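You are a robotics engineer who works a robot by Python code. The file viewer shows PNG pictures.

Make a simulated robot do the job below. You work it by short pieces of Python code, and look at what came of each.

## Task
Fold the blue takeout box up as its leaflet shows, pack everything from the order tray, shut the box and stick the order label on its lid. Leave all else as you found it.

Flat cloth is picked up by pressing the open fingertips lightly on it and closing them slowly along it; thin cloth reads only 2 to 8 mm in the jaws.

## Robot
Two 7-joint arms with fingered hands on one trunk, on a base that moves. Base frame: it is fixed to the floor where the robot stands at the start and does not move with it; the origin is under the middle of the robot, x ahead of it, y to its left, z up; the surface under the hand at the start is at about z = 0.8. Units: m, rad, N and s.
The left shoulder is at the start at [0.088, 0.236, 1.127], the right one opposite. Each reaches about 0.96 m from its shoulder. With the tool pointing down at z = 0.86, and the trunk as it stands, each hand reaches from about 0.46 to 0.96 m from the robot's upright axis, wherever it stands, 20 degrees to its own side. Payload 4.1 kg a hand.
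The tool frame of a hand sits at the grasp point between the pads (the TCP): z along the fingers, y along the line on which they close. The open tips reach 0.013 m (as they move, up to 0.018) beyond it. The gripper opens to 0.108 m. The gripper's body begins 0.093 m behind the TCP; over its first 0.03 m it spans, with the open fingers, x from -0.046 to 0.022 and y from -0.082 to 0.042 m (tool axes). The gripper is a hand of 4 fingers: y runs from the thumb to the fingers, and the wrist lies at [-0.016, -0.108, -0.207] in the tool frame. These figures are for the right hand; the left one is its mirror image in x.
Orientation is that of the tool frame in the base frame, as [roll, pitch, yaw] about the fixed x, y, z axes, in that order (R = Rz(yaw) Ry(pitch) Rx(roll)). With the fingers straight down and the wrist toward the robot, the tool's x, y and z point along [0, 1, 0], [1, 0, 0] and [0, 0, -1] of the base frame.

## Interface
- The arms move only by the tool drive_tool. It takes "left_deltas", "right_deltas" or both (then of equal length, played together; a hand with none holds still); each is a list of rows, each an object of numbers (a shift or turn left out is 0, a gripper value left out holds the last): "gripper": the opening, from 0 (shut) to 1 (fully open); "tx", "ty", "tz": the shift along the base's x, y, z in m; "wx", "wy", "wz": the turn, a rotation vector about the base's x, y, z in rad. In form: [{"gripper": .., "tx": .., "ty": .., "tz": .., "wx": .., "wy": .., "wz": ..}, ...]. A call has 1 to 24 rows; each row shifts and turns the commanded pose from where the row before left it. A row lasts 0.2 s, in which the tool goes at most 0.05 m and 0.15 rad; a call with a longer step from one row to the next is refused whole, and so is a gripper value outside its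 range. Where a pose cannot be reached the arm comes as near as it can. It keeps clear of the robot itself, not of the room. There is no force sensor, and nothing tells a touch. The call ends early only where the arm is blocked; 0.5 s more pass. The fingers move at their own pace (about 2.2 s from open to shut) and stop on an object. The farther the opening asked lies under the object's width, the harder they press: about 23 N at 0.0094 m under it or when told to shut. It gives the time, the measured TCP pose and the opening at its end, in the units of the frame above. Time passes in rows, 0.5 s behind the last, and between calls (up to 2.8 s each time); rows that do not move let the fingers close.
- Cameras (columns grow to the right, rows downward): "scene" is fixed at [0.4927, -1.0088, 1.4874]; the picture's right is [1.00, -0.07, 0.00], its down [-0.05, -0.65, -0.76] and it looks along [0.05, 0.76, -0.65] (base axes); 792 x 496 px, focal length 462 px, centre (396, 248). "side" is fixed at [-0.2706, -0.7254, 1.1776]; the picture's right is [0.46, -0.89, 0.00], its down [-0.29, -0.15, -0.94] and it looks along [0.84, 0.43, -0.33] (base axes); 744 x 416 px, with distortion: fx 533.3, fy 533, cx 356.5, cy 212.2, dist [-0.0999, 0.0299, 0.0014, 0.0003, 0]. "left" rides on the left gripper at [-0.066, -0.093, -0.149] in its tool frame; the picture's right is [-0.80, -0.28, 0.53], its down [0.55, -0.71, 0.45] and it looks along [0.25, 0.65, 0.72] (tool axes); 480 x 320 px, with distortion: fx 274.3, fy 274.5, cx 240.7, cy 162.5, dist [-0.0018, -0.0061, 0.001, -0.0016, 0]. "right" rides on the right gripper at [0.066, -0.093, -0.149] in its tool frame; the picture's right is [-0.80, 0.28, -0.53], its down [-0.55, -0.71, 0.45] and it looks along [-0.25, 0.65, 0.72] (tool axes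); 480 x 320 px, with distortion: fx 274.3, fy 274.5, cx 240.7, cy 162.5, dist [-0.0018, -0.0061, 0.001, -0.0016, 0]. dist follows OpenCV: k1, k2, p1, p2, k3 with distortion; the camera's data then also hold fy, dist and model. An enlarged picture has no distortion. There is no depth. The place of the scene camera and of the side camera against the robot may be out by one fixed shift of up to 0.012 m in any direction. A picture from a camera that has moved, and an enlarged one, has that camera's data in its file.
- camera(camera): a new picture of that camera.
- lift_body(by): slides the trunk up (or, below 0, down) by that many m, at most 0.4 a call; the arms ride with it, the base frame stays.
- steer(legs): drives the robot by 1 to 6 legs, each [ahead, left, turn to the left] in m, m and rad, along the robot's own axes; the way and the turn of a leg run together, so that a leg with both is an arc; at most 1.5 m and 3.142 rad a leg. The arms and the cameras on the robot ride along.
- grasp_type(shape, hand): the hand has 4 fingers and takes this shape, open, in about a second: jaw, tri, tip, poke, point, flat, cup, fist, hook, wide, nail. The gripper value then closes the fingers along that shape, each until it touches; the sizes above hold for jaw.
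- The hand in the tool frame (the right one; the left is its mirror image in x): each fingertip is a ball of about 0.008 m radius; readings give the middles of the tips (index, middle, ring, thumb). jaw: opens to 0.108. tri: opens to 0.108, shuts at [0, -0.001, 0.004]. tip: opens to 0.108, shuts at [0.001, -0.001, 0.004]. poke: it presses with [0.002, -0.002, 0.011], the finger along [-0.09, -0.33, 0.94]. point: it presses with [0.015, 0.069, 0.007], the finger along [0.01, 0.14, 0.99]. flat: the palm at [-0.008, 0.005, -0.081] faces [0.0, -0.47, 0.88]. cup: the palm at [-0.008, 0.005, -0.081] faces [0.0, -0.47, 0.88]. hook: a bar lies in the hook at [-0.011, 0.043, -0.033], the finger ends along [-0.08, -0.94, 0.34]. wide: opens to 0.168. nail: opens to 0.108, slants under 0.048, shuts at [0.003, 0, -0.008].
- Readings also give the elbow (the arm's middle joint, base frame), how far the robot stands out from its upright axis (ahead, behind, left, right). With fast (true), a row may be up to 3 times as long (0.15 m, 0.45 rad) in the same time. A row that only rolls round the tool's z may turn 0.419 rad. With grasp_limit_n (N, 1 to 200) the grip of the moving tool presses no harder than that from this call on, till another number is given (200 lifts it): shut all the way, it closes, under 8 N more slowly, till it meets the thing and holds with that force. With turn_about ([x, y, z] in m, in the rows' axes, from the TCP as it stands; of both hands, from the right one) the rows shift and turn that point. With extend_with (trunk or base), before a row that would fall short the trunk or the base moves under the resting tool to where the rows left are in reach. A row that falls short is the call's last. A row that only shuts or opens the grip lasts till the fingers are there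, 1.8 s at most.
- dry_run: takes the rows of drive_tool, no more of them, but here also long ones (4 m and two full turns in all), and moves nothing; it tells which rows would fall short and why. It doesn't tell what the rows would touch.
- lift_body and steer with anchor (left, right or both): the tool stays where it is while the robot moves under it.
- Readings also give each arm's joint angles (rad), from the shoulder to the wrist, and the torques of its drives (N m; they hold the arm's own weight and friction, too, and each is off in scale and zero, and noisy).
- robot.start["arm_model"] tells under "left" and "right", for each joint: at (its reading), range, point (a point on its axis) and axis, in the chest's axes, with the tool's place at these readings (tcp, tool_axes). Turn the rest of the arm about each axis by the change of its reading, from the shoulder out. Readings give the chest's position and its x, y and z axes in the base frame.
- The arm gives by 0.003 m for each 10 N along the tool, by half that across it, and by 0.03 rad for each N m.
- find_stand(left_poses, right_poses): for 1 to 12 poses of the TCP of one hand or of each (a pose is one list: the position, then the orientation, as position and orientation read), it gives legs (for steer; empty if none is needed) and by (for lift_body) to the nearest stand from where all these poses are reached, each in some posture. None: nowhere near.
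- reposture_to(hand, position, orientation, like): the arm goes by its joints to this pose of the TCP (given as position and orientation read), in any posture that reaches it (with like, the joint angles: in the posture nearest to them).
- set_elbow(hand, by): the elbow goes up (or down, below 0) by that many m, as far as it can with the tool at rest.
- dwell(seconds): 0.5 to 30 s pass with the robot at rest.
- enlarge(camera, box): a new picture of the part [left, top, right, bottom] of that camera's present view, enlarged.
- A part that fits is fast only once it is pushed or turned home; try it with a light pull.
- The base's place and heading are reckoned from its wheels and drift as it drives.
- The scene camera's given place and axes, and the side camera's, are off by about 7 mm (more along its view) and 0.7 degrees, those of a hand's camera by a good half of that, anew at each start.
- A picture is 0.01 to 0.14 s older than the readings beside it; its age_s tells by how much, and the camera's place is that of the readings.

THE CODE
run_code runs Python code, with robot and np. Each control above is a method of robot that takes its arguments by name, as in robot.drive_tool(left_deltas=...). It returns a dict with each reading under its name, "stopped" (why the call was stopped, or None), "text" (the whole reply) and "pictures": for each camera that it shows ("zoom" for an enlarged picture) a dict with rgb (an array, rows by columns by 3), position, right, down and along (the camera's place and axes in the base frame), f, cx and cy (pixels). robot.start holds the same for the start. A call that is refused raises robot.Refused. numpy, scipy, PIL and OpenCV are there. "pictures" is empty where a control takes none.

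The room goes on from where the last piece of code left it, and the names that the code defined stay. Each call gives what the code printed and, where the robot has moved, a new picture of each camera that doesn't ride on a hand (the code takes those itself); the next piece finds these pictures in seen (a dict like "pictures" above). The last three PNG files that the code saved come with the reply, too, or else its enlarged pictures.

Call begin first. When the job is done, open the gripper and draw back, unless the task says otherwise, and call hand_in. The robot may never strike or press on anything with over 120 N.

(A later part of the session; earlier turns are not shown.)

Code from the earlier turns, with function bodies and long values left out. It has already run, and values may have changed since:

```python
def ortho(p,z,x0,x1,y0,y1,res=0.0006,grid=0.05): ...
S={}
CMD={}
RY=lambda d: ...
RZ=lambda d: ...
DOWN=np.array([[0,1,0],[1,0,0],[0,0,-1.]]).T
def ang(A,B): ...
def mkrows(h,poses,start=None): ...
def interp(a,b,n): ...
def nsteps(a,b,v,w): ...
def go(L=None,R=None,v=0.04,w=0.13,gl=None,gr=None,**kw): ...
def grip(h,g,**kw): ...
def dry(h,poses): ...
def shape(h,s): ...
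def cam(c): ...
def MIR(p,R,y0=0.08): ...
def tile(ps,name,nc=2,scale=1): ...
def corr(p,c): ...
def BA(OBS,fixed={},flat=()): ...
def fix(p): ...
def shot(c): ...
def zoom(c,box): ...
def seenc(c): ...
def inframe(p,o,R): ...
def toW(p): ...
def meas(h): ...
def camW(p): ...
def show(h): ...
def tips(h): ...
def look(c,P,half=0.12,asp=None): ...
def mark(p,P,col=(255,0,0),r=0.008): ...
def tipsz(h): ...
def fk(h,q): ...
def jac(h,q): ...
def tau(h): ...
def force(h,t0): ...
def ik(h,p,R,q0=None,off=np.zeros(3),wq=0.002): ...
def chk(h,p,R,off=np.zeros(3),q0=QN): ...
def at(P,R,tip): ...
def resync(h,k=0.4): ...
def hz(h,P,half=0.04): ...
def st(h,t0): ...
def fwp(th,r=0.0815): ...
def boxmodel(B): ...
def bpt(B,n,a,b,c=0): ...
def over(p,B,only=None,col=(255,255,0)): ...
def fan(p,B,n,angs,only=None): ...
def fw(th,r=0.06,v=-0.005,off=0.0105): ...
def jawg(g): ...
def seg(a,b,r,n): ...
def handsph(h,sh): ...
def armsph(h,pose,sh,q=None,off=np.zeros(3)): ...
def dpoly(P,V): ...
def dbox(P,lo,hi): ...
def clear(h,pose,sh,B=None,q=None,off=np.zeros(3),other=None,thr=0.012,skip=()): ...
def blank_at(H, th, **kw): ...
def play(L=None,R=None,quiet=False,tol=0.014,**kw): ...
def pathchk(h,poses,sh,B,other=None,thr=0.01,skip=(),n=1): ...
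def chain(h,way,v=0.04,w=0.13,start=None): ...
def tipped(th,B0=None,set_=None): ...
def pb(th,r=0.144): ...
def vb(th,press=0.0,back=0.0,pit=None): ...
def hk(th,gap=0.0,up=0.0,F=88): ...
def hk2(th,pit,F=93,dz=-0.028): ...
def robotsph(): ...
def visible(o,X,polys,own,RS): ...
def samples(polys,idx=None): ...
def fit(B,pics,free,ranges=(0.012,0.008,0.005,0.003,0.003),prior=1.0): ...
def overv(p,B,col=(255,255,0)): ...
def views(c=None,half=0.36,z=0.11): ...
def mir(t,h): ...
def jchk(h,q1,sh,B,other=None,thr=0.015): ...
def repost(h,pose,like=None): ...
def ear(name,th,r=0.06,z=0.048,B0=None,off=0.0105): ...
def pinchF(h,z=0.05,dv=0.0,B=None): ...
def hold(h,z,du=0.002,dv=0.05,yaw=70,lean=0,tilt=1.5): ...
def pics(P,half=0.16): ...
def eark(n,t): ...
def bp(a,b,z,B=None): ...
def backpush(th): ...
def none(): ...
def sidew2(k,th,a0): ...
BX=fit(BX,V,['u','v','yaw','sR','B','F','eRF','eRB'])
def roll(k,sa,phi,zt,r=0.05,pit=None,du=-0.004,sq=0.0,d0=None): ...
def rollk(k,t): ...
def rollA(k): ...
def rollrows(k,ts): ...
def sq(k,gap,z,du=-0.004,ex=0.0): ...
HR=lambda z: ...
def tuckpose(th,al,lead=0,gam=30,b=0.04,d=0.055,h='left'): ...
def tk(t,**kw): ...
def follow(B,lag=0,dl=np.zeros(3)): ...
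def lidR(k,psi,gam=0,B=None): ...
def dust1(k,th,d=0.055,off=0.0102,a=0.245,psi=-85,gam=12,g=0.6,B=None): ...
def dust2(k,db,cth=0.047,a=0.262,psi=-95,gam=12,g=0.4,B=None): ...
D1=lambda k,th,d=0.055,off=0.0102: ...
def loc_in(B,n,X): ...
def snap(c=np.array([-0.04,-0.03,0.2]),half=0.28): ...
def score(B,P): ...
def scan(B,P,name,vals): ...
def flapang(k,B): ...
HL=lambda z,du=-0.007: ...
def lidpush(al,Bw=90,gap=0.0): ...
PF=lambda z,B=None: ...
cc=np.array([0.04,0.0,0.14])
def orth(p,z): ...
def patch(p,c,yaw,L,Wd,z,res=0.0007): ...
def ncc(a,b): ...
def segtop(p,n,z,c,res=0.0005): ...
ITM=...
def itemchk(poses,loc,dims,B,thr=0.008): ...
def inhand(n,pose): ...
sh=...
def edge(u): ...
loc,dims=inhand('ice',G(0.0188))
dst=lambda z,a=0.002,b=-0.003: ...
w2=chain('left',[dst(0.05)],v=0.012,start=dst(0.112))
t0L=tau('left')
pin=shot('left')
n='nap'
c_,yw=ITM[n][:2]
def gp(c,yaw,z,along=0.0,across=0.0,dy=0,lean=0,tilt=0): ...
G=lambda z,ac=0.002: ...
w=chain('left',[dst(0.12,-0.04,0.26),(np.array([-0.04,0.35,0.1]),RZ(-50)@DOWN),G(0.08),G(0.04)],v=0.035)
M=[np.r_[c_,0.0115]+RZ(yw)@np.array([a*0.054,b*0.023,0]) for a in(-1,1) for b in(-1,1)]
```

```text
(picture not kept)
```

```python
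G=lambda z,ac=0.001:gp(c_,yw,z,-0.002,ac,0,-1,0.1)
t0L=tau('left')
play(L=chain('left',[G(0.026)],v=0.006)+chain('left',[G(0.0165)],v=0.003,start=G(0.026))); st('left',t0L)
play(L=[G(0.0165,0.002)+(0.0,)]+[G(0.0165,0.003)]*8,grasp_limit_n=6); tipsz('left')
GP=meas('left')
play(L=chain('left',[G(0.04,0.004)],v=0.005))
tile([shot('left'),look('side',np.r_[c_,0.03],0.1)],'a.png',scale=1.2); none()
```

```text
left p [-0.0667  0.3785  0.0182] err [2.2 2.  1.6] aerr [-0.2  0.  -0.2] gap 0.0586 q [ 0.43  1.11 -0.96  1.81  1.72 -0.98 -1.36] elb [-0.288  0.621  0.395]
err [2.2 2.  1.6] idx [-0.0833  0.3437  0.015 ] th [-0.0552  0.4134  0.0144] F [ 1.  -1.4 -9.4]
left p [-0.0644  0.3782  0.0175] err [ 4.1 -0.2  0.9] aerr [-0.1 -0.1 -0.2] gap 0.0468 q [ 0.45  1.12 -0.99  1.81  1.73 -0.96 -1.36] elb [-0.287  0.622  0.399]
jaw 0.0468 [[-0.0085, 0.0286, 0.0032], [0.0102, 0.0303, 0.0037], [0.0273, 0.0272, 0.0002], [0.0029, -0.0334, 0.0024]]
left p [-0.0675  0.3805  0.0377] err [ 0.8  1.1 -2.4] aerr [ 0.1  0.3 -0.1] gap 0.0454 q [ 0.45  1.16 -0.97  1.86  1.74 -0.98 -1.33] elb [-0.289  0.629  0.41 ]
at 955 s; pictures: scene, side, a.png, n.png
```

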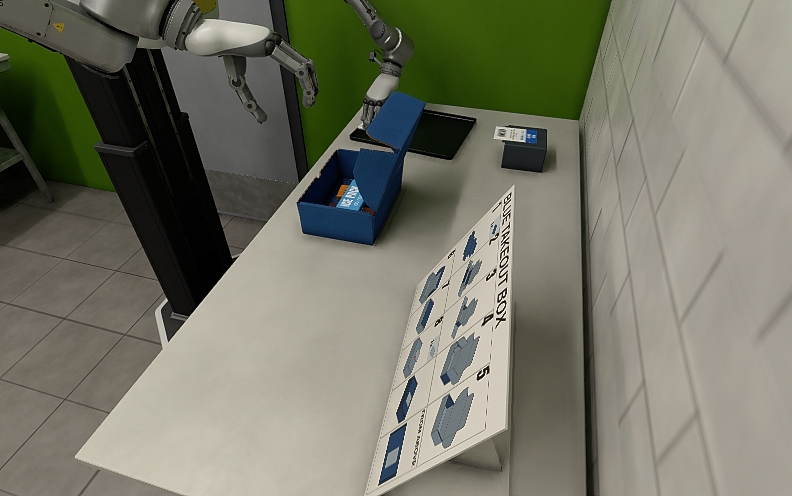

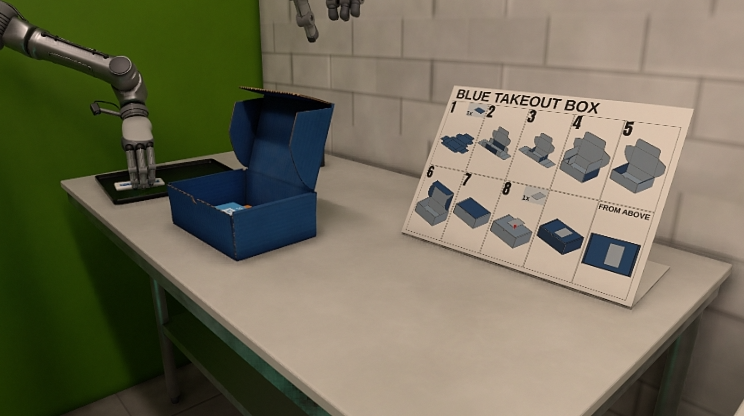

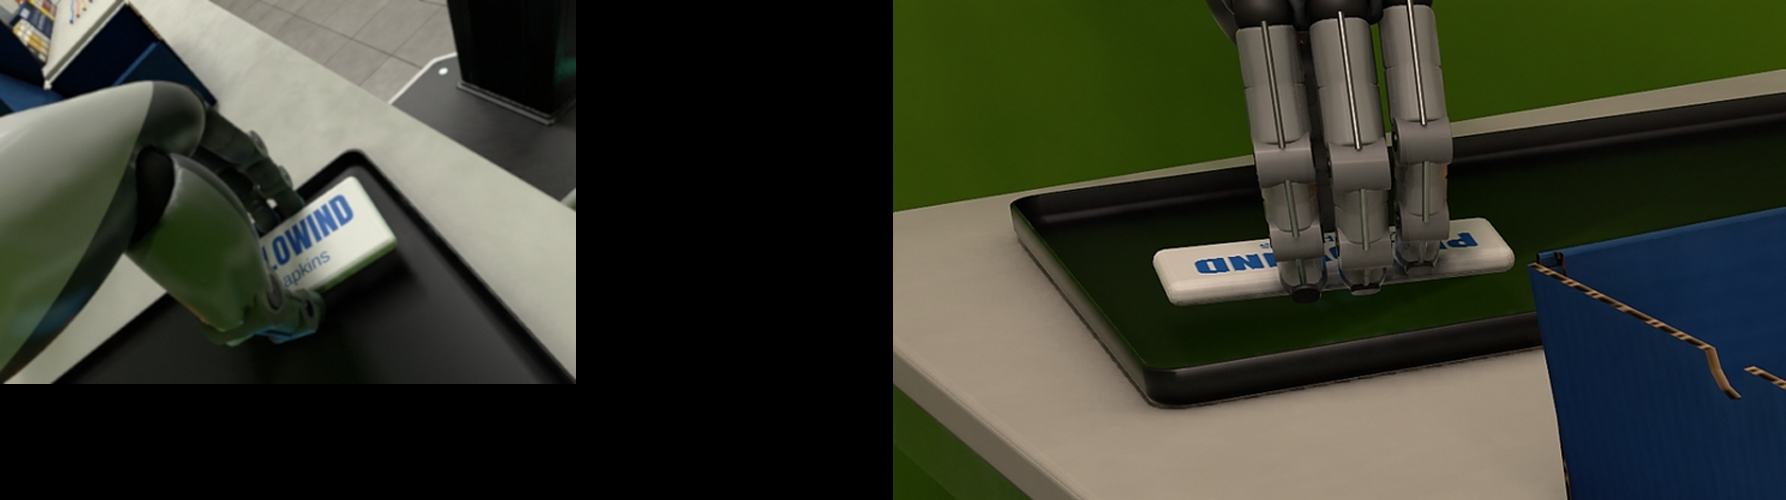

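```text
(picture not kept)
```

```python
a0=hz('left',meas('left')[0],0.07)
G2=lambda c,y,z:gp(c,y,z,-0.002,0,0,-1,0.1)
w=chain('left',[G2((-0.03,0.40),40,0.045),G2((-0.02,0.38),BX['yaw']+90,0.045)],v=0.02,w=0.1); pathchk('left',w,'jaw',BX,thr=0.005,skip=('tray',))
play(L=w); tipsz('left')
a1=hz('left',meas('left')[0],0.07)
tile([a0,a1,look('side',meas('left')[0],0.1)],'a.png',scale=1.2); none()
```

```text
18 e 0.000 m 0.46 [-0.11  0.62 -0.46  2.05  0.12 -1.1   0.69] []
left p [-0.018   0.3741  0.0443] err [ 1.9  1.1 -0.8] aerr [-0.1 -0.1  0.3] gap 0.0451 q [-0.1   0.66 -0.48  2.05  0.12 -1.08  0.74] elb [-0.442  0.518  0.242]
jaw 0.0451 [[-0.0085, 0.0288, 0.0049], [0.0094, 0.0292, 0.0041], [0.0273, 0.0272, 0.0002], [0.0029, -0.0334, 0.0024]]
at 959 s; pictures: scene, side, a.png, n.png
```

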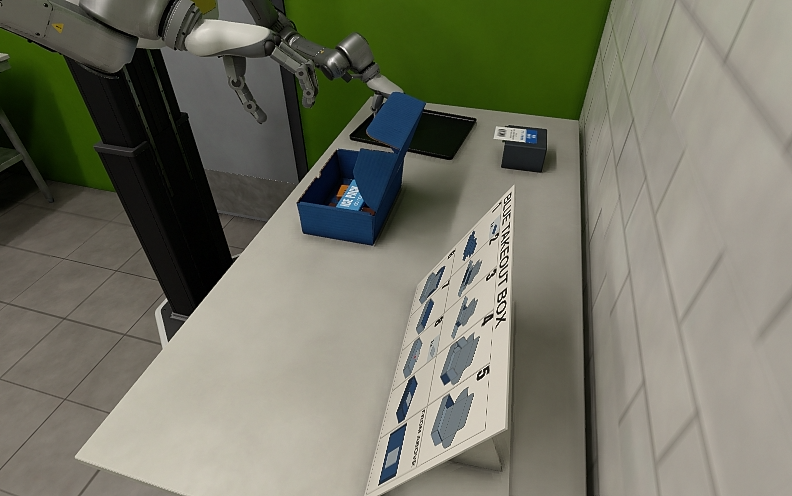

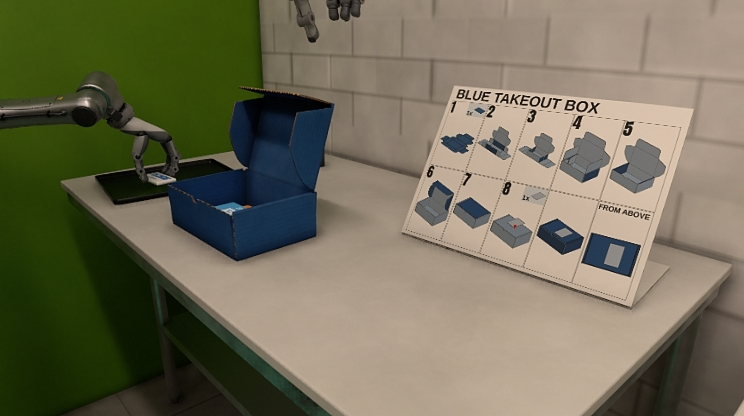

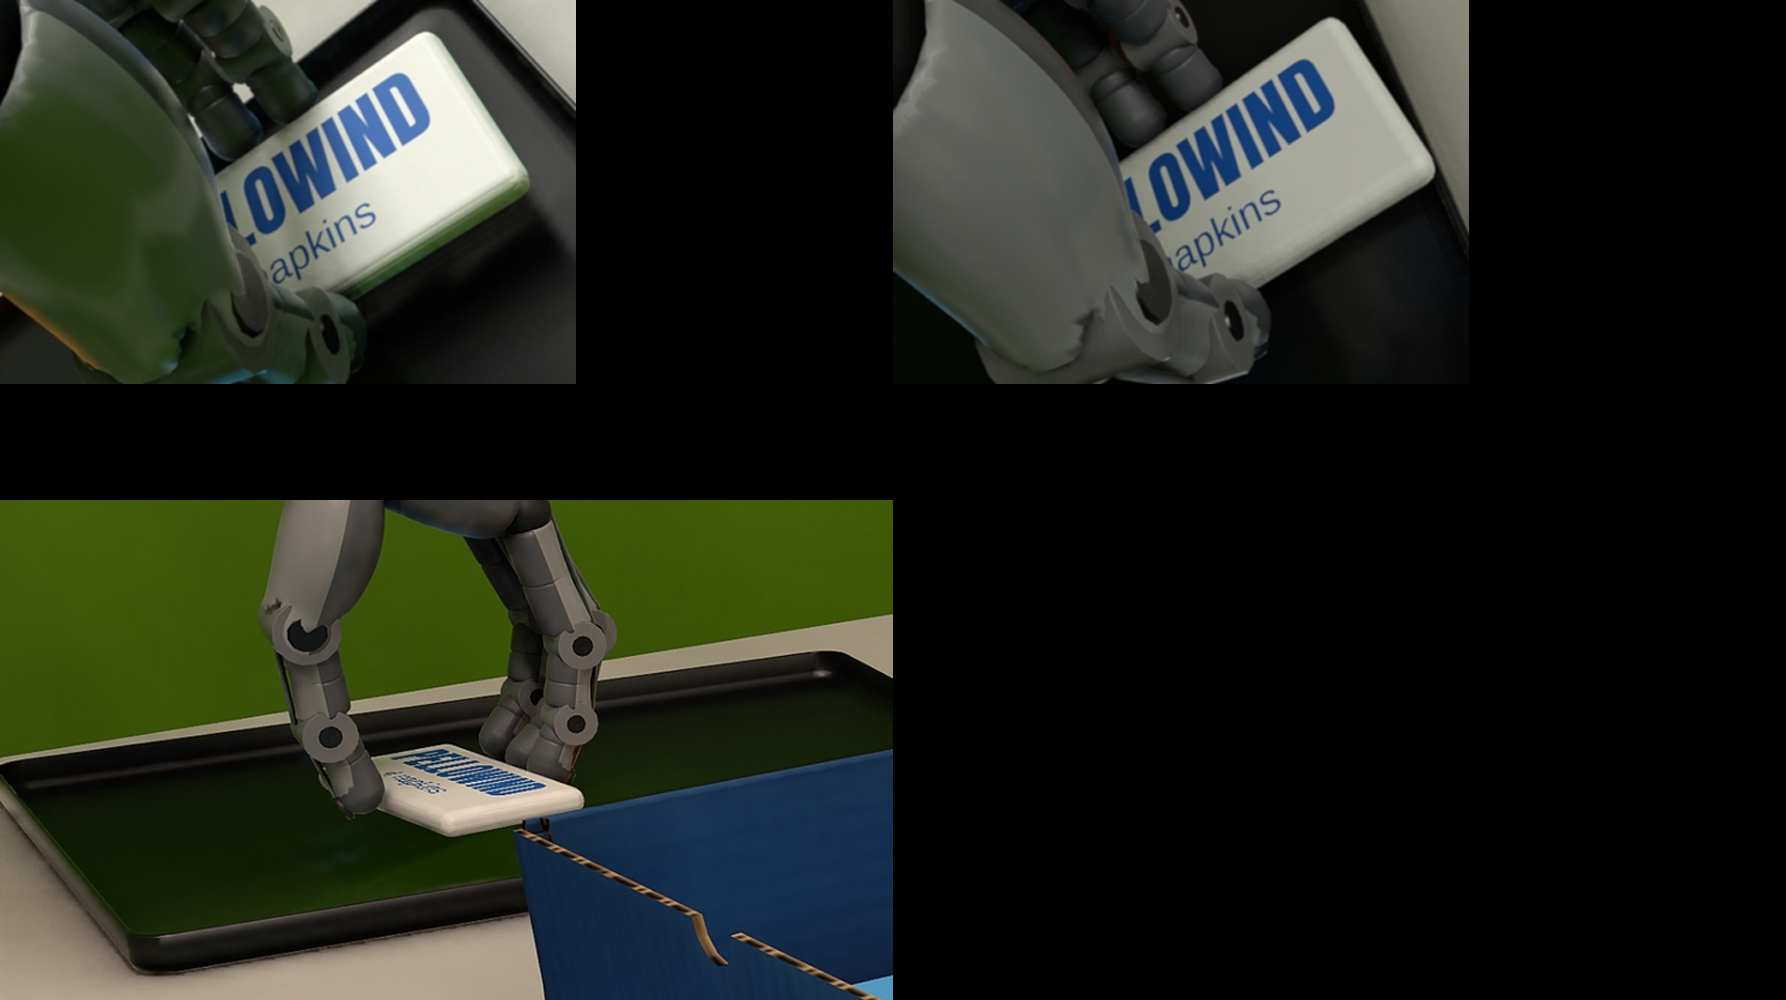

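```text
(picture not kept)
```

```python
dst=lambda z,a=0.001,b=-0.003:G2(bp(a,b,0),BX['yaw']+90,z)
w=chain('left',[dst(0.115,-0.03,0.29),dst(0.118,-0.035),dst(0.112)],v=0.022)
w2=chain('left',[dst(0.058)],v=0.01,start=dst(0.112))
pathchk('left',w+w2,sh,BX,thr=0.008,skip=('base','table','eLF','eLB','eRF','eRB'))
play(L=w); play(L=w2); t0L=tau('left'); print(S['left_finger_gap'])
play(L=chain('left',[dst(0.048)],v=0.003)); st('left',t0L)
tile(pics(bp(0,0.0,0.06),0.14),'a.png'); none()
```

```text
26 e 0.000 m 0.41 [ 0.26  0.01 -0.98  1.67 -0.34 -1.46  1.06] []
left p [0.0035 0.0009 0.1107] err [ 0.6  0.8 -1.4] aerr [-0.2 -0.3  0.1] gap 0.0455 q [ 0.36  0.06 -1.03  1.82 -0.25 -1.63  1.11] elb [-0.275  0.292  0.197]
left p [0.004  0.0026 0.0569] err [ 1.2  2.5 -1.2] aerr [-0.1 -0.3  0.1] gap 0.0447 q [ 0.32  0.08 -1.06  1.7  -0.27 -1.49  1.18] elb [-0.289  0.296  0.192]
0.0447
left p [0.0046 0.0019 0.0487] err [1.8 1.8 0.6] aerr [-0.1 -0.3 -0. ] gap 0.0459 q [ 0.32  0.08 -1.06  1.68 -0.28 -1.47  1.18] elb [-0.294  0.297  0.193]
err [1.8 1.8 0.6] idx [ 0.034  -0.007   0.0446] th [-0.0299  0.0038  0.0458] F [ 1.   0.3 -6.1]
at 968 s; pictures: scene, side, a.png, n.png
```

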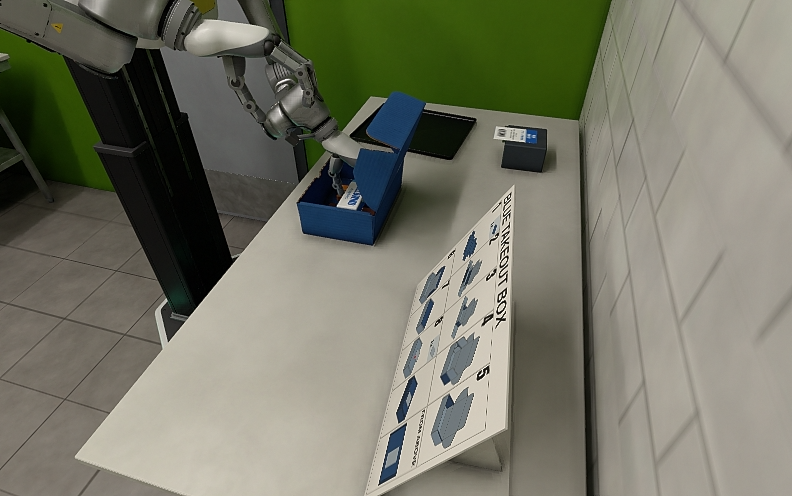

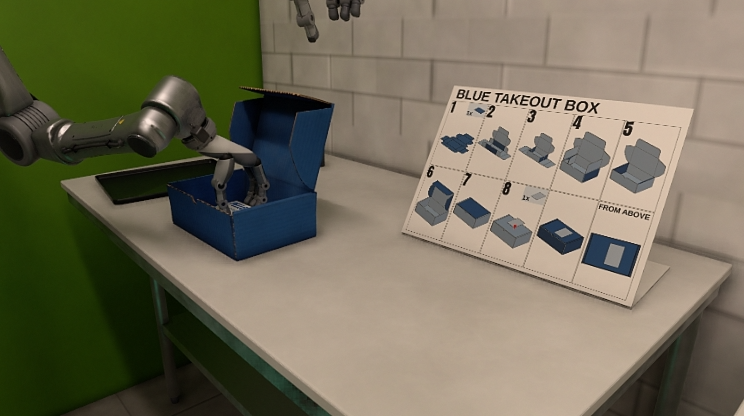

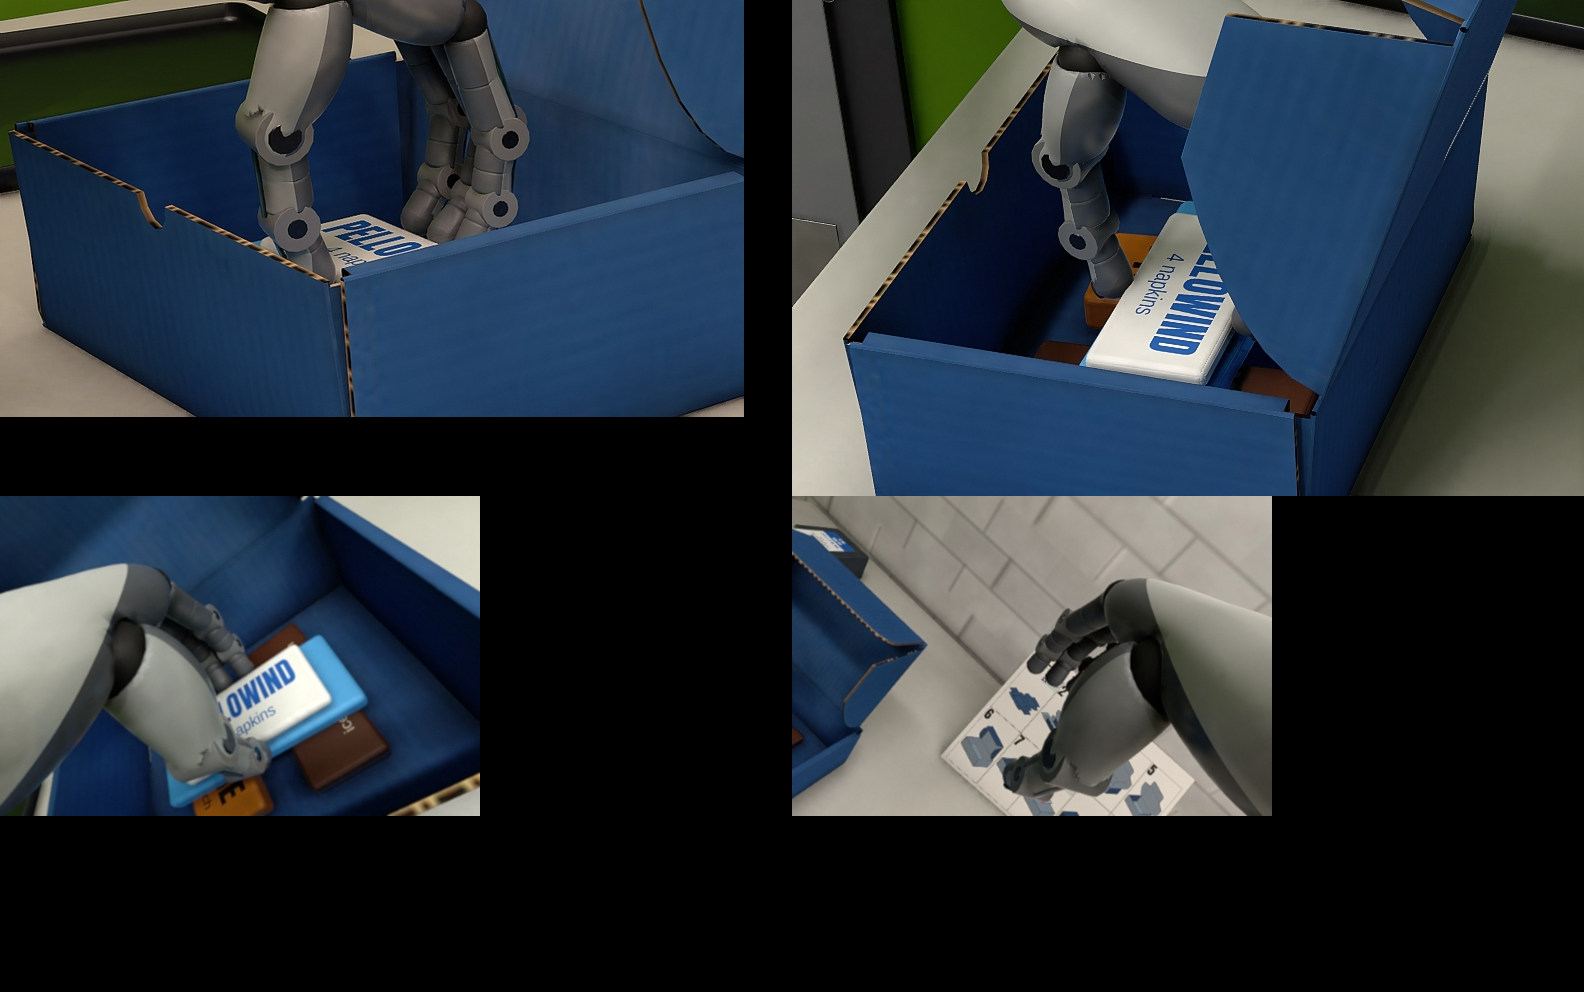

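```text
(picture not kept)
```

```python
grip('left',0.6)
play(L=chain('left',[dst(0.07)],v=0.008)+chain('left',[dst(0.112,-0.005),dst(0.125,-0.05,0.05),dst(0.15,-0.06,0.1)],v=0.02,start=dst(0.07)))
P=snap(cc,0.27); B2=fit(BX,P,['u','v','yaw','F','B','lid','tuck','dL','dR'],ranges=(0.008,0.005,0.003),prior=2); BX.update(B2)
o=ortho(P[2],0.02,-0.11,0.11,-0.14,0.16,res=0.0005)
tile([overv(p,B2) for p in P[:2]]+[P[2],o],'a.png'); none()
```

```text
left p [0.0049 0.0019 0.045 ] err [ 2.1  1.8 -3.1] aerr [-0.1 -0.2  0.1] gap 0.0641 q [ 0.32  0.08 -1.06  1.67 -0.28 -1.46  1.18] elb [-0.293  0.295  0.193]
left p [-0.0584  0.1046  0.1486] err [ 1.7  2.7 -1.5] aerr [-0.1 -0.2  0.1] gap 0.0642 q [ 0.2   0.26 -1.    2.22 -0.26 -1.77  1.02] elb [-0.331  0.367  0.188]
{'u': 0.0012, 'v': 0.0101, 'yaw': 1.0, 'F': 87.1, 'B': 84.8, 'lid': -13.4, 'tuck': 91.9, 'dL': 99.1, 'dR': 93.4}
at 972 s; pictures: scene, side, a.png, n.png
```

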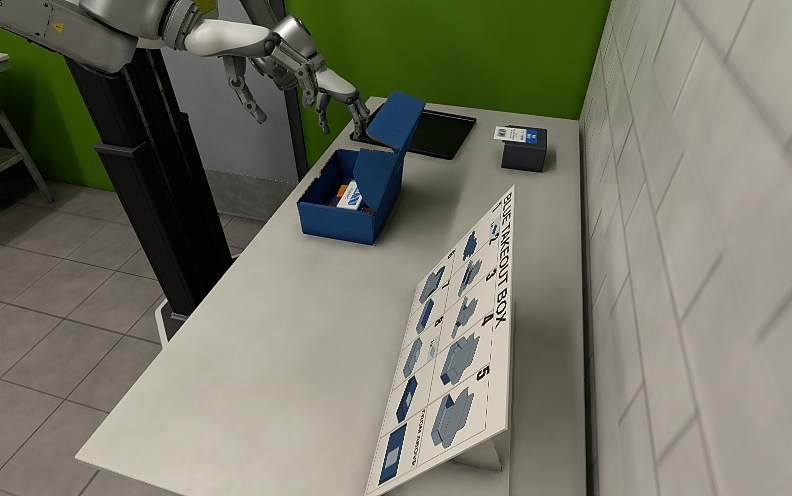

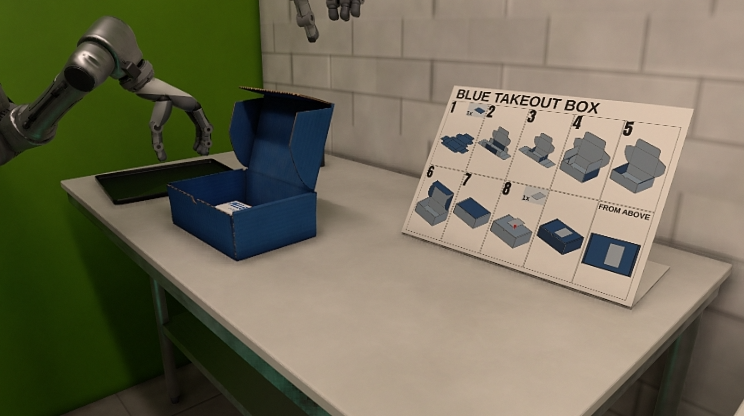

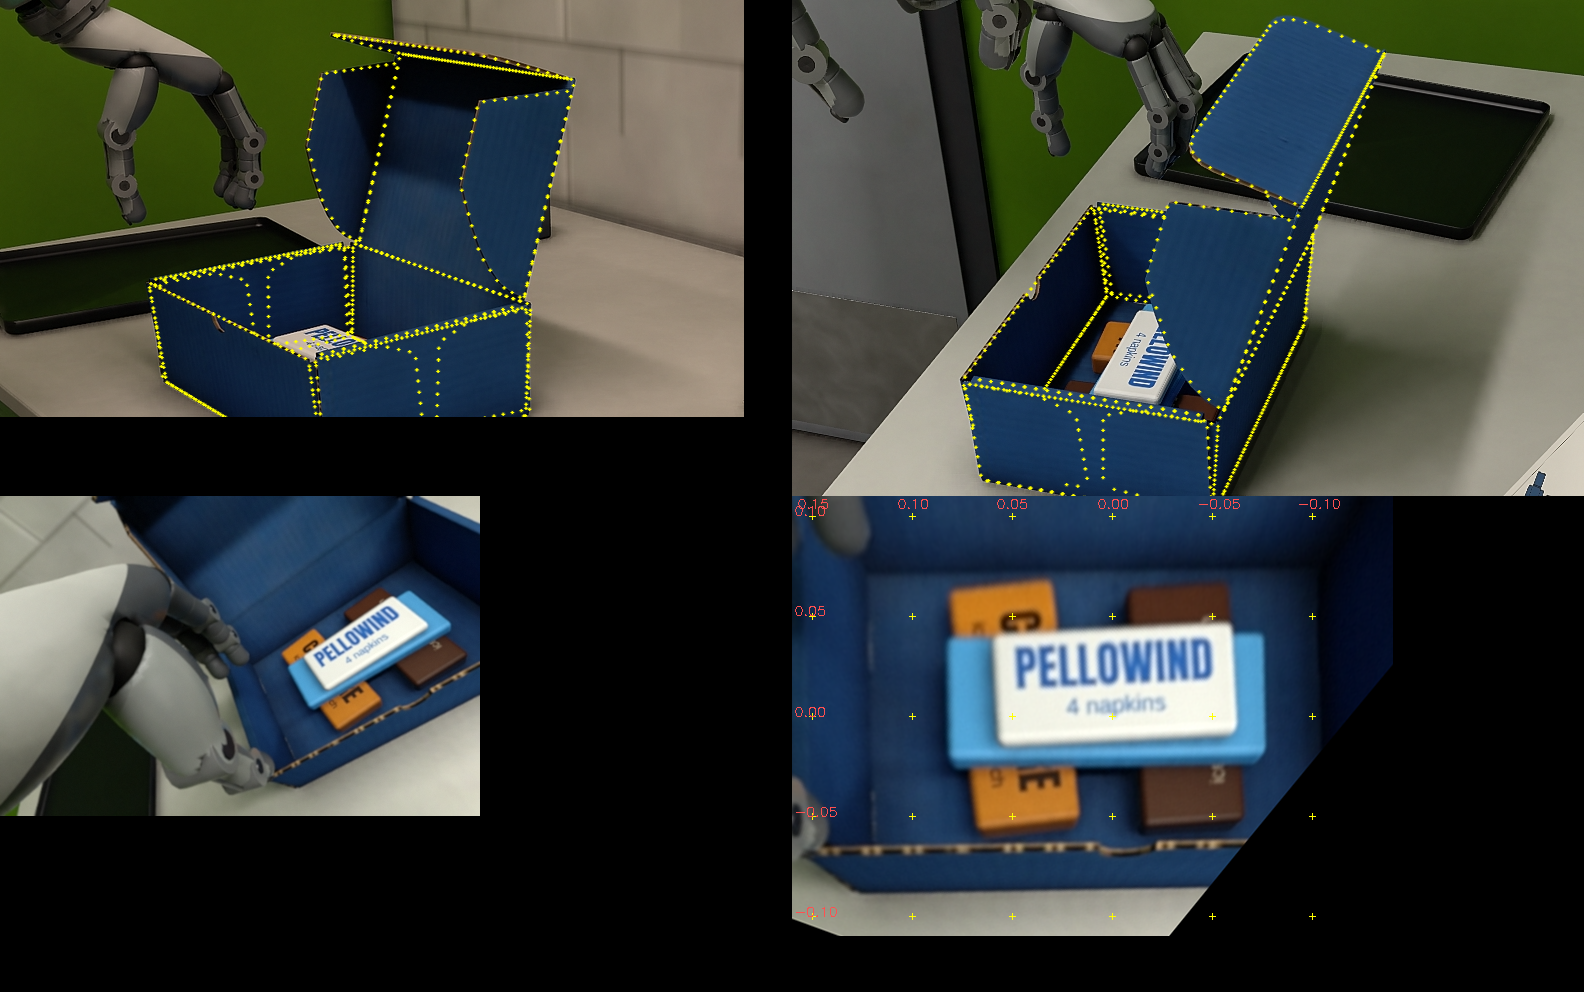

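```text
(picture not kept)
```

```python
BX.update(dL=98,dR=93)
HLw=lambda z,gap=0.012:sq('L',gap,z,du=-0.022)
w=chain('left',[(HLw(0.135)[0]+np.array([-0.02,0.03,0]),RZ(-60)@DOWN),HLw(0.125),HLw(0.055)],v=0.03)
pathchk('left',w,sh,BX,thr=0.012,skip=('sL','tL','iL','eLF','eLB'))
qL=ik('left',*HLw(0.055),np.array([0.52,0.48,-1.1,1.8,0.81,-0.93,-0.31]))[0]; othL=armsph('left',HLw(0.055),'jaw0',qL)
for gam in (20,35):
  for q0 in ([0.25,0.45,-0.8,1.9,-1.0,-0.6,1.7],[0.5,0.7,-1.2,2.1,-0.6,-1.2,1.8]):
    q=np.array(q0); print('gam',gam)
    for th,al,ld in ((92,-13.4,-4),(70,-12,-5),(48,-10,-8)):
        ps,B=tuckpose(th,al,ld,gam,b=0.01,h='right'); q,e,m=ik('right',ps[0],ps[1],q,wq=0.001)
        print('  ',th,ps[0].round(3),'e %.3f m %.2f'%(e,m),q.round(2),clear('right',ps,'jaw0',B,q,other=othL,thr=0.03,skip=('tuck',)))
show('right')
```

```text
15 e 0.000 m 0.54 [ 0.56  0.73 -1.09  1.98  1.09 -0.93 -0.45] []
gam 20
   92 [0.09  0.001 0.257] e 0.000 m 0.75 [ 0.28  0.61 -0.94  1.76 -1.6  -0.79  2.25] []
   70 [0.096 0.001 0.277] e 0.000 m 0.47 [ 0.45  0.72 -1.11  2.04 -0.81 -0.97  1.79] []
   48 [0.106 0.001 0.292] e 0.000 m 0.30 [ 0.69  0.79 -1.12  2.21 -0.11 -1.2   1.64] []
gam 20
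   92 [0.09  0.001 0.257] e 0.000 m 0.71 [ 0.6   0.75 -1.4   1.77 -1.36 -1.18  2.29] []
   70 [0.096 0.001 0.277] e 0.000 m 0.46 [ 0.71  0.83 -1.42  2.05 -0.79 -1.15  2.05] []
   48 [0.106 0.001 0.292] e 0.000 m 0.30 [ 0.92  0.91 -1.41  2.21 -0.13 -1.18  1.93] []
gam 35
   92 [ 0.091 -0.     0.257] e 0.000 m 0.27 [ 0.44  0.78 -1.1   1.7  -1.74 -0.8   2.73] []
   70 [0.096 0.    0.276] e 0.000 m 0.57 [ 0.58  0.9  -1.24  1.94 -1.03 -0.76  2.38] []
   48 [0.106 0.    0.291] e 0.000 m 0.39 [ 0.88  1.01 -1.43  2.12 -0.34 -0.81  2.24] []
gam 35
   92 [ 0.091 -0.     0.257] e 0.000 m 0.29 [ 0.72  0.85 -1.51  1.7  -1.51 -1.11  2.71] []
   70 [0.096 0.    0.276] e 0.000 m 0.45 [ 0.82  0.96 -1.55  1.95 -1.02 -0.94  2.56] []
   48 [0.106 0.    0.291] e 0.000 m 0.41 [ 1.07  1.04 -1.66  2.11 -0.43 -0.83  2.47] []
right p [ 0.0095 -0.2579  0.38  ] err [ 1.1  1.5 -1.2] aerr [0. 0. 0.] gap 0.0659 q [-0.9   1.98  0.39  2.38 -0.1  -0.42  1.83] elb [-0.371 -0.537  0.682]
at 972 s; pictures: none, as the robot has not moved
```

```python
w[0]=w[0]+(0.35,); play(L=w); grip('left',0.0,grasp_limit_n=15)
tkR=lambda th,al,ld:tuckpose(th,al,ld,22,b=0.01,h='right')
ps=tkR(92,-13.4,-4)[0]; PR=(ps[0]-ps[1][:,2]*0.10+np.array([0,-0.04,0.02]),ps[1]); print(PR[0])
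q=chk('right',*PR,q0=np.array([0.45,0.8,-1.2,2.0,-1.2,-1.0,2.1]))
othL=armsph('left',meas('left'),'jaw0',np.array(S['left_joint angles']))
ok=jchk('right',q,'jaw',BX,other=othL,thr=0.03); print(ok)
```

```text
left p [-0.0311  0.1341  0.056 ] err [-0.2  2.6 -2. ] aerr [ 0.1  0.2 -0. ] gap 0.0381 q [ 0.58  0.75 -1.13  1.99  1.08 -0.91 -0.42] elb [-0.212  0.519  0.322]
left p [-0.0311  0.1337  0.0565] err [-0.2  2.2 -1.5] aerr [ 0.2  0.1 -0. ] gap 0.0066 q [ 0.58  0.75 -1.13  1.99  1.08 -0.91 -0.42] elb [-0.212  0.522  0.32 ]
[ 0.0042 -0.0785  0.3098]
right e 0.0000 m 0.40 [ 0.34  1.02 -1.22  2.11 -1.48 -1.09  2.28] elb [-0.3  -0.48  0.35] wr [-0.21 -0.17  0.27]
True
at 979 s; pictures: scene, side
```

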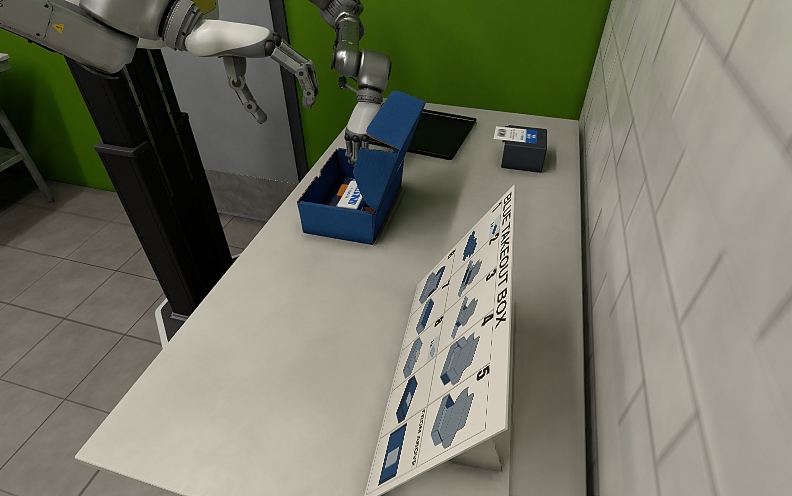

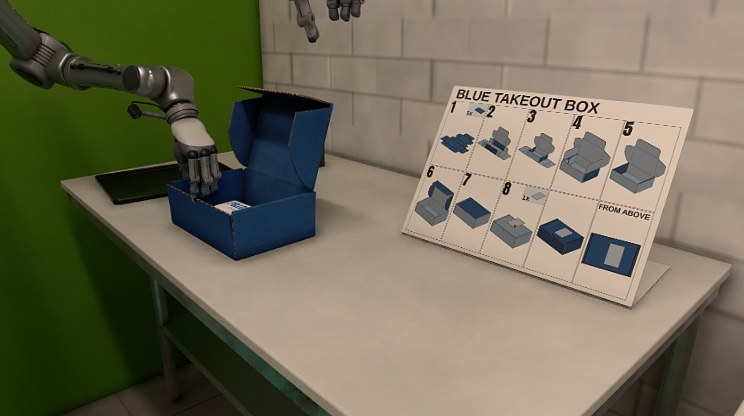

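```python
repost('right',PR,q); grip('right',0.4)
P=snap(cc,0.27); B2=fit(BX,P,['u','v','yaw','B','lid','tuck'],ranges=(0.012,0.008,0.005,0.003),prior=1); BX.update(B2)
tile([overv(p,B2) for p in P],'a.png'); none()
```

```text
Traceback (most recent call last):
  File "code165", line 1, in <module>
    repost('right',PR,q); grip('right',0.4)
    ~~~~~~^^^^^^^^^^^^^^
  File "code54", line 14, in repost
    upd(robot.reposture_to(hand=h,position=[float(a) for a in RW@pose[0]+OW],orientation=[float(a) for a in Rot.from_matrix(RW@pose[1]).as_euler('xyz')],**kw))
        ~~~~~~~~~~~~~~~~~~^^^^^^^^^^^^^^^^^^^^^^^^^^^^^^^^^^^^^^^^^^^^^^^^^^^^^^^^^^^^^^^^^^^^^^^^^^^^^^^^^^^^^^^^^^^^^^^^^^^^^^^^^^^^^^^^^^^^^^^^^^^^^^^^^^^^
Refused: it found no way there; nothing moved
at 979 s; pictures: scene, side
```

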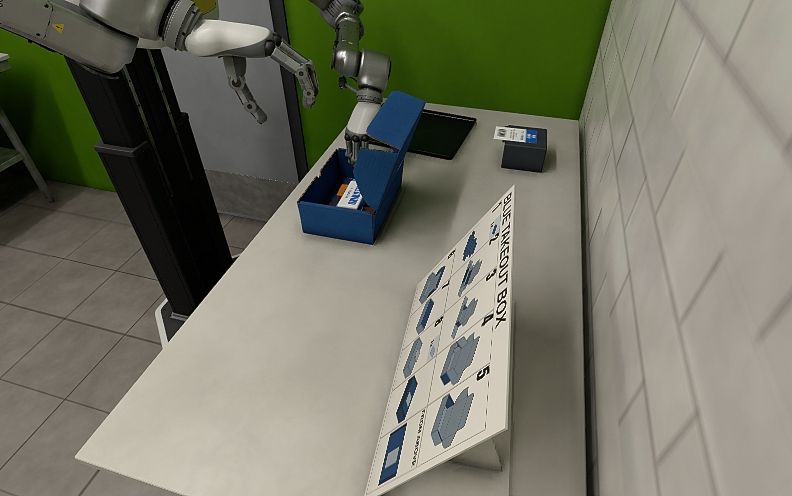

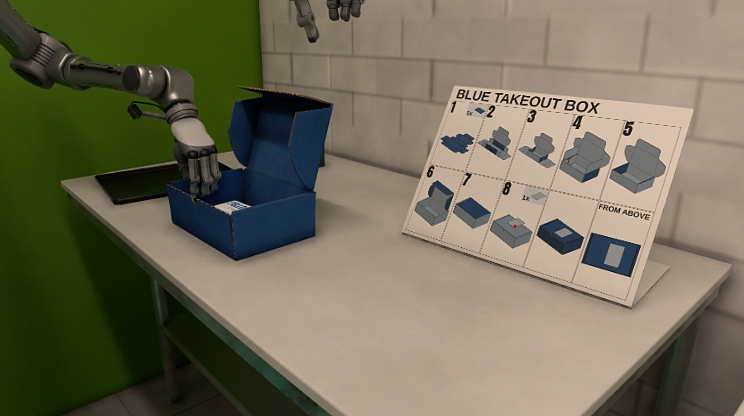

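```python
q0=np.array(S['right_joint angles'])
print([fk('right',q0+(q-q0)*t)[0].round(2) for t in np.linspace(0,1,7)])
PM=(np.array([0.02,-0.26,0.35]),RZ(15)@RY(-40)@DOWN)
qm=chk('right',*PM,q0=(q0+q)/2)
print([fk('right',q0+(qm-q0)*t)[0].round(2) for t in np.linspace(0,1,7)])
print([fk('right',qm+(q-qm)*t)[0].round(2) for t in np.linspace(0,1,7)])
print(jchk('right',qm,'jaw',BX,other=othL,thr=0.03))
```

```text
[array([ 0.01, -0.26,  0.38]), array([ 0.02, -0.33,  0.38]), array([ 0.02, -0.36,  0.36]), array([ 0.03, -0.34,  0.33]), array([ 0.03, -0.28,  0.3 ]), array([ 0.03, -0.19,  0.3 ]), array([ 0.  , -0.08,  0.31])]
right e 0.0000 m 0.18 [-0.12  1.54 -0.51  2.34 -0.69 -0.59  1.98] elb [-0.41 -0.57  0.53] wr [-0.18 -0.33  0.44]
[array([ 0.01, -0.26,  0.38]), array([ 0.01, -0.28,  0.38]), array([ 0.01, -0.3 ,  0.38]), array([ 0.01, -0.3 ,  0.37]), array([ 0.01, -0.3 ,  0.37]), array([ 0.02, -0.28,  0.36]), array([ 0.02, -0.26,  0.35])]
[array([ 0.02, -0.26,  0.35]), array([ 0.03, -0.25,  0.34]), array([ 0.03, -0.23,  0.32]), array([ 0.03, -0.2 ,  0.31]), array([ 0.03, -0.17,  0.31]), array([ 0.02, -0.13,  0.31]), array([ 0.  , -0.08,  0.31])]
True
at 979 s; pictures: none, as the robot has not moved
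```

```python
repost('right',PM,qm)
print(jchk('right',q,'jaw',BX,other=othL,thr=0.03))
repost('right',PR,q); grip('right',0.4)
P=snap(cc,0.27); B2=fit(BX,P,['u','v','yaw','B','lid','tuck'],ranges=(0.012,0.008,0.005,0.003),prior=1); BX.update(B2)
tile([overv(p,B2) for p in P],'a.png'); none()
```

```text
right p [ 0.0199 -0.2594  0.3492] err [-0.1  0.6 -0.8] aerr [0.2 0.1 0.2] gap 0.0659 q [-0.14  1.56 -0.48  2.35 -0.7  -0.59  1.99] elb [-0.408 -0.565  0.531]
True
Traceback (most recent call last):
  File "code167", line 3, in <module>
    repost('right',PR,q); grip('right',0.4)
    ~~~~~~^^^^^^^^^^^^^^
  File "code54", line 14, in repost
    upd(robot.reposture_to(hand=h,position=[float(a) for a in RW@pose[0]+OW],orientation=[float(a) for a in Rot.from_matrix(RW@pose[1]).as_euler('xyz')],**kw))
        ~~~~~~~~~~~~~~~~~~^^^^^^^^^^^^^^^^^^^^^^^^^^^^^^^^^^^^^^^^^^^^^^^^^^^^^^^^^^^^^^^^^^^^^^^^^^^^^^^^^^^^^^^^^^^^^^^^^^^^^^^^^^^^^^^^^^^^^^^^^^^^^^^^^^^^
Refused: it found no way there; nothing moved
at 981 s; pictures: scene, side
```

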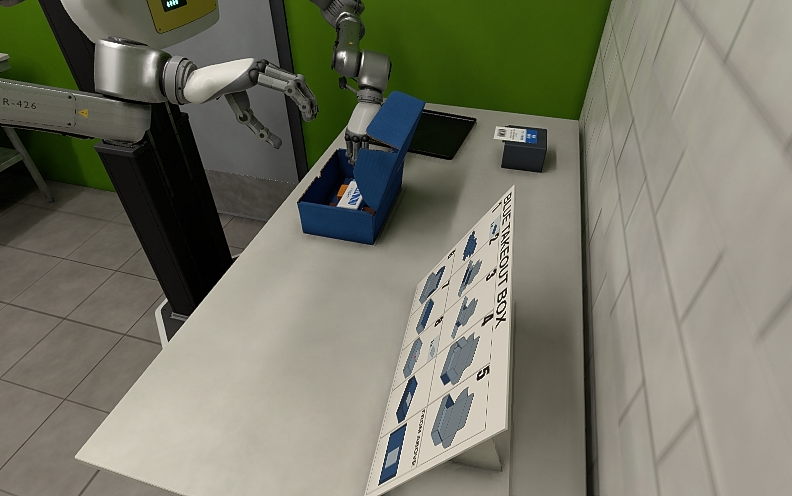

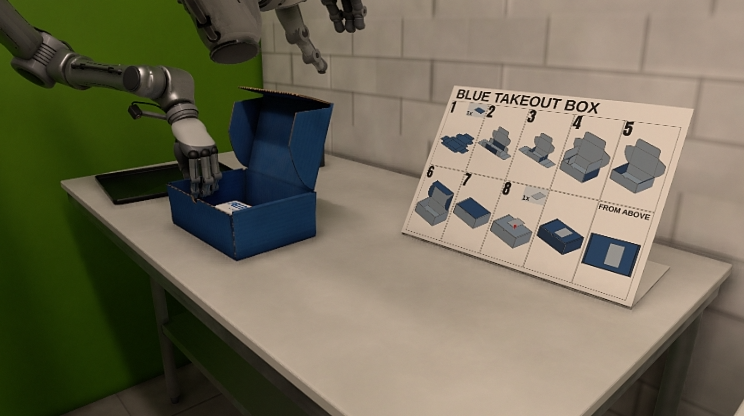

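```python
w=chain('right',[PR],v=0.025,w=0.1)
pathchk('right',w,'jaw',BX,other=othL,thr=0.03); r=dry('right',w)
if 'every row' in r['text']:
    play(R=w); grip('right',0.4)
    P=snap(cc,0.27); B2=fit(BX,P,['u','v','yaw','B','lid','tuck'],ranges=(0.012,0.008,0.005,0.003),prior=1); BX.update(B2)
    tile([overv(p,B2) for p in P],'a.png'); none()
```

```text
7 e 0.000 m 0.41 [-0.    0.83 -0.75  2.1  -1.63 -0.68  2.27] []
every row is in reach
right fingertips at the last pose, as now bent (base frame): [[0.458, -0.157, 1.146], [0.458, -0.175, 1.143], [0.455, -0.193, 1.143], [0.431, -0.16, 1.07]]
right p [ 0.0053 -0.0814  0.3085] err [ 1.1 -2.9 -1.3] aerr [ 0.2 -0.   0.1] gap 0.0659 q [-0.04  0.81 -0.71  2.1  -1.67 -0.64  2.3 ] elb [-0.406 -0.443  0.275]
right p [ 0.0053 -0.0815  0.3084] err [ 1.2 -3.  -1.4] aerr [ 0.2 -0.   0.1] gap 0.0435 q [-0.04  0.81 -0.71  2.1  -1.67 -0.64  2.3 ] elb [-0.406 -0.443  0.275]
{'u': 0.0017, 'v': 0.0118, 'yaw': 1.1, 'B': 85.1, 'lid': -13.2, 'tuck': 92.8}
at 985 s; pictures: scene, side, a.png, n.png
```

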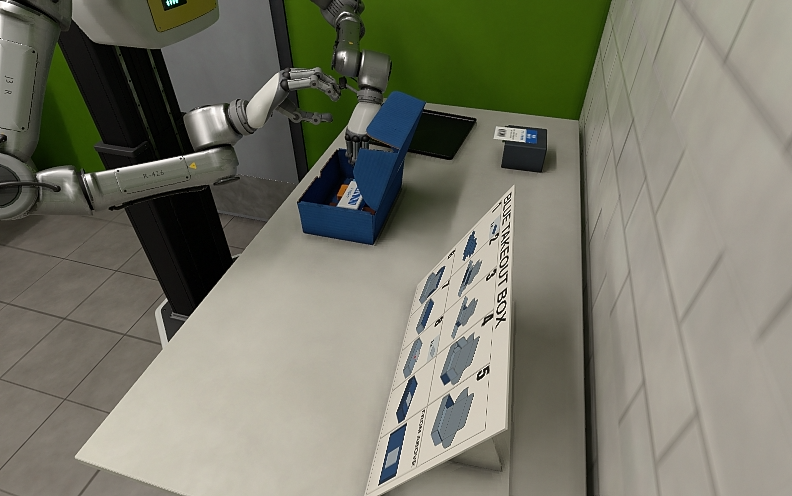

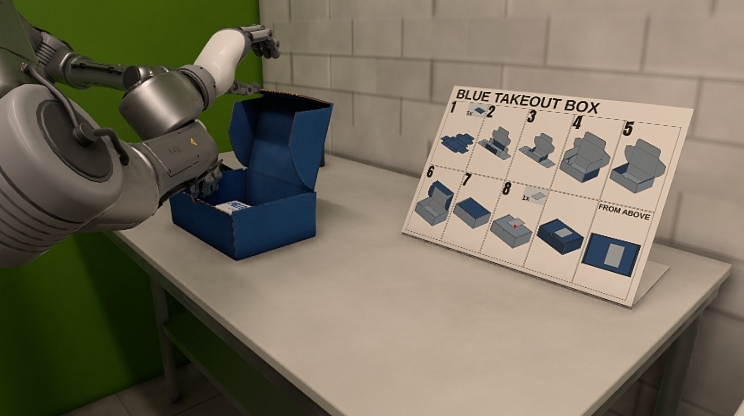

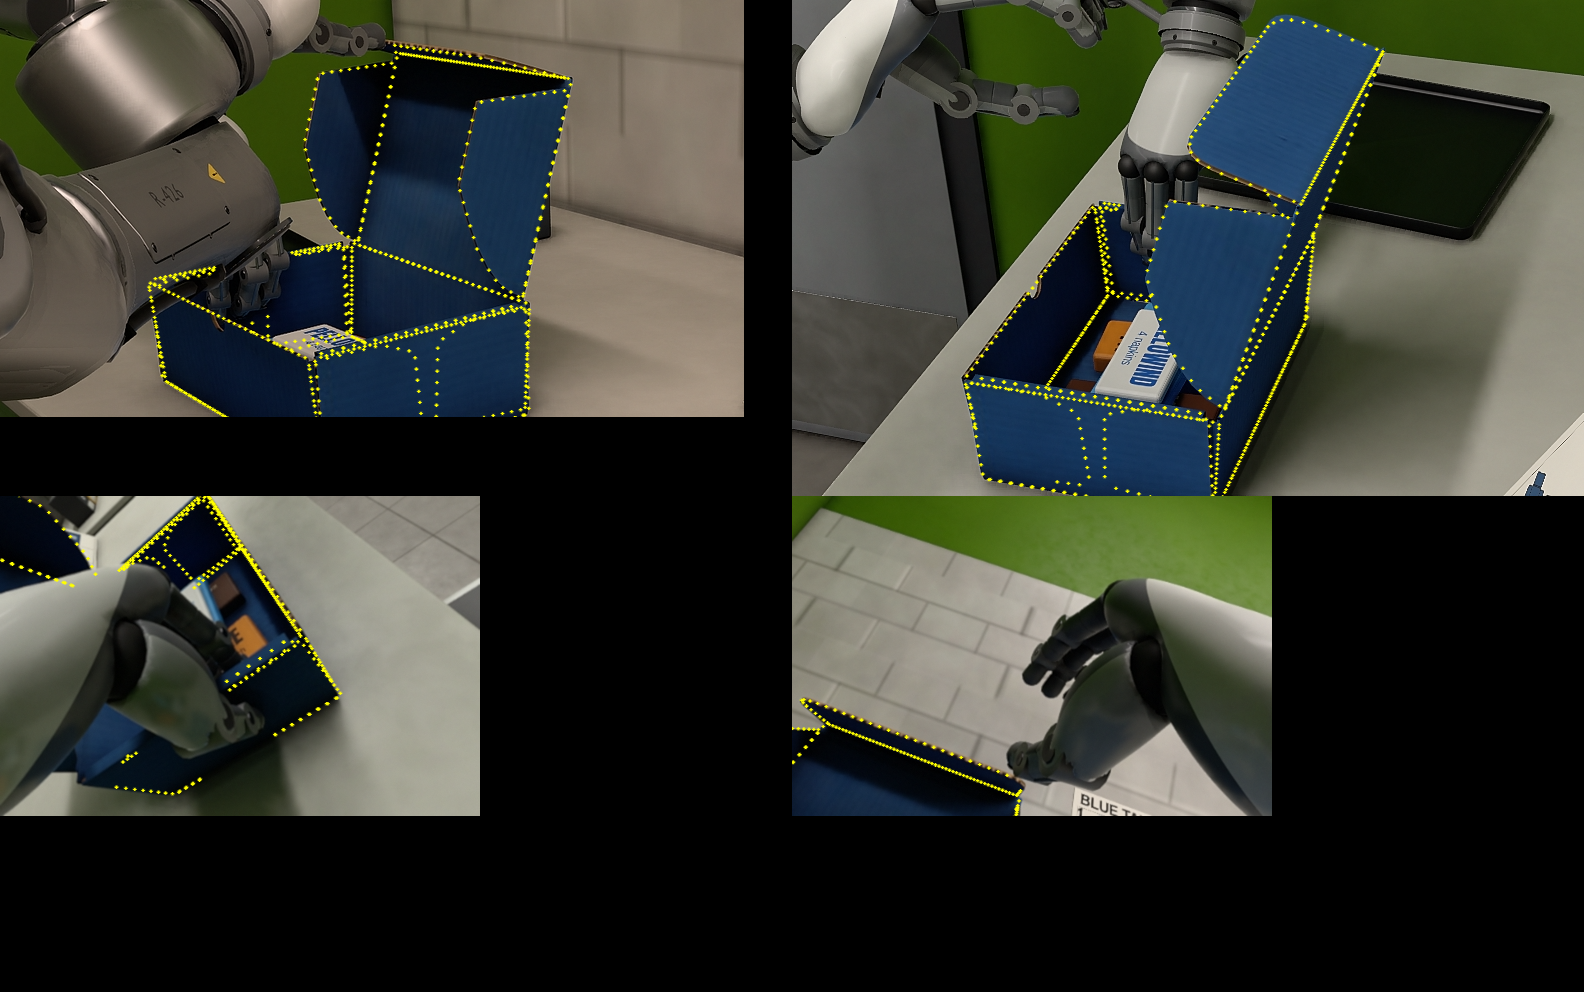

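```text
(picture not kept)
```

```python
ps=tkR(92.5,-13.2,-4)[0]; pre=(ps[0]-ps[1][:,2]*0.05,ps[1])
w=chain('right',[pre],v=0.02)+chain('right',[ps],v=0.01,start=pre)
rows=[tkR(92.5-40*s,-13.2+4*s,-4-8*s)[0] for s in np.linspace(0,1,13)[1:]]
pathchk('right',w+rows,'jaw0',BX,other=othL,thr=0.02,skip=('tuck',)); r=dry('right',[pre,ps]+rows)
play(R=w); grip('right',0.0,grasp_limit_n=20); t0R=tau('right')
play(R=rows); st('right',t0R)
P=snap(cc+[0.03,0,0.05],0.27); B3=scan(dict(BX,lid=-9),P[:2],'tuck',np.arange(44,70,2)); B3=fit(B3,P,['B','lid','tuck'],ranges=(0.01,0.005,0.003),prior=2)
tile([overv(p,B3) for p in P],'a.png'); none()
```

```text
21 e 0.000 m 0.30 [ 0.52  0.69 -0.96  2.22 -0.15 -1.15  1.46] []
every row is in reach
right fingertips at the last pose, as now bent (base frame): [[0.587, -0.12, 1.101], [0.584, -0.137, 1.095], [0.579, -0.154, 1.092], [0.535, -0.112, 1.071]]
right p [0.0863 0.0018 0.2574] err [-2.4 -0.6  0.7] aerr [ 0.1 -0.1 -0.1] gap 0.0438 q [ 0.18  0.56 -0.8   1.76 -1.77 -0.65  2.36] elb [-0.324 -0.36   0.228]
right p [0.0879 0.0017 0.2583] err [-0.8 -0.6  1.6] aerr [ 0.  -0.2 -0.1] gap 0.0 q [ 0.18  0.56 -0.8   1.76 -1.77 -0.65  2.35] elb [-0.325 -0.362  0.231]
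right p [0.0979 0.0024 0.2893] err [-0.6 -0.1  0. ] aerr [-0.  -0.3  0.2] gap 0.0 q [ 0.45  0.62 -0.87  2.23 -0.14 -1.16  1.34] elb [-0.229 -0.364  0.272]
err [-0.6 -0.1  0. ] idx [0.0999 0.0123 0.2899] th [0.0902 0.0033 0.2825] F [8.9 3.5 2.1]
{'B': 84.9, 'lid': -9.9, 'tuck': 59.2}
at 993 s; pictures: scene, side, a.png, n.png
```

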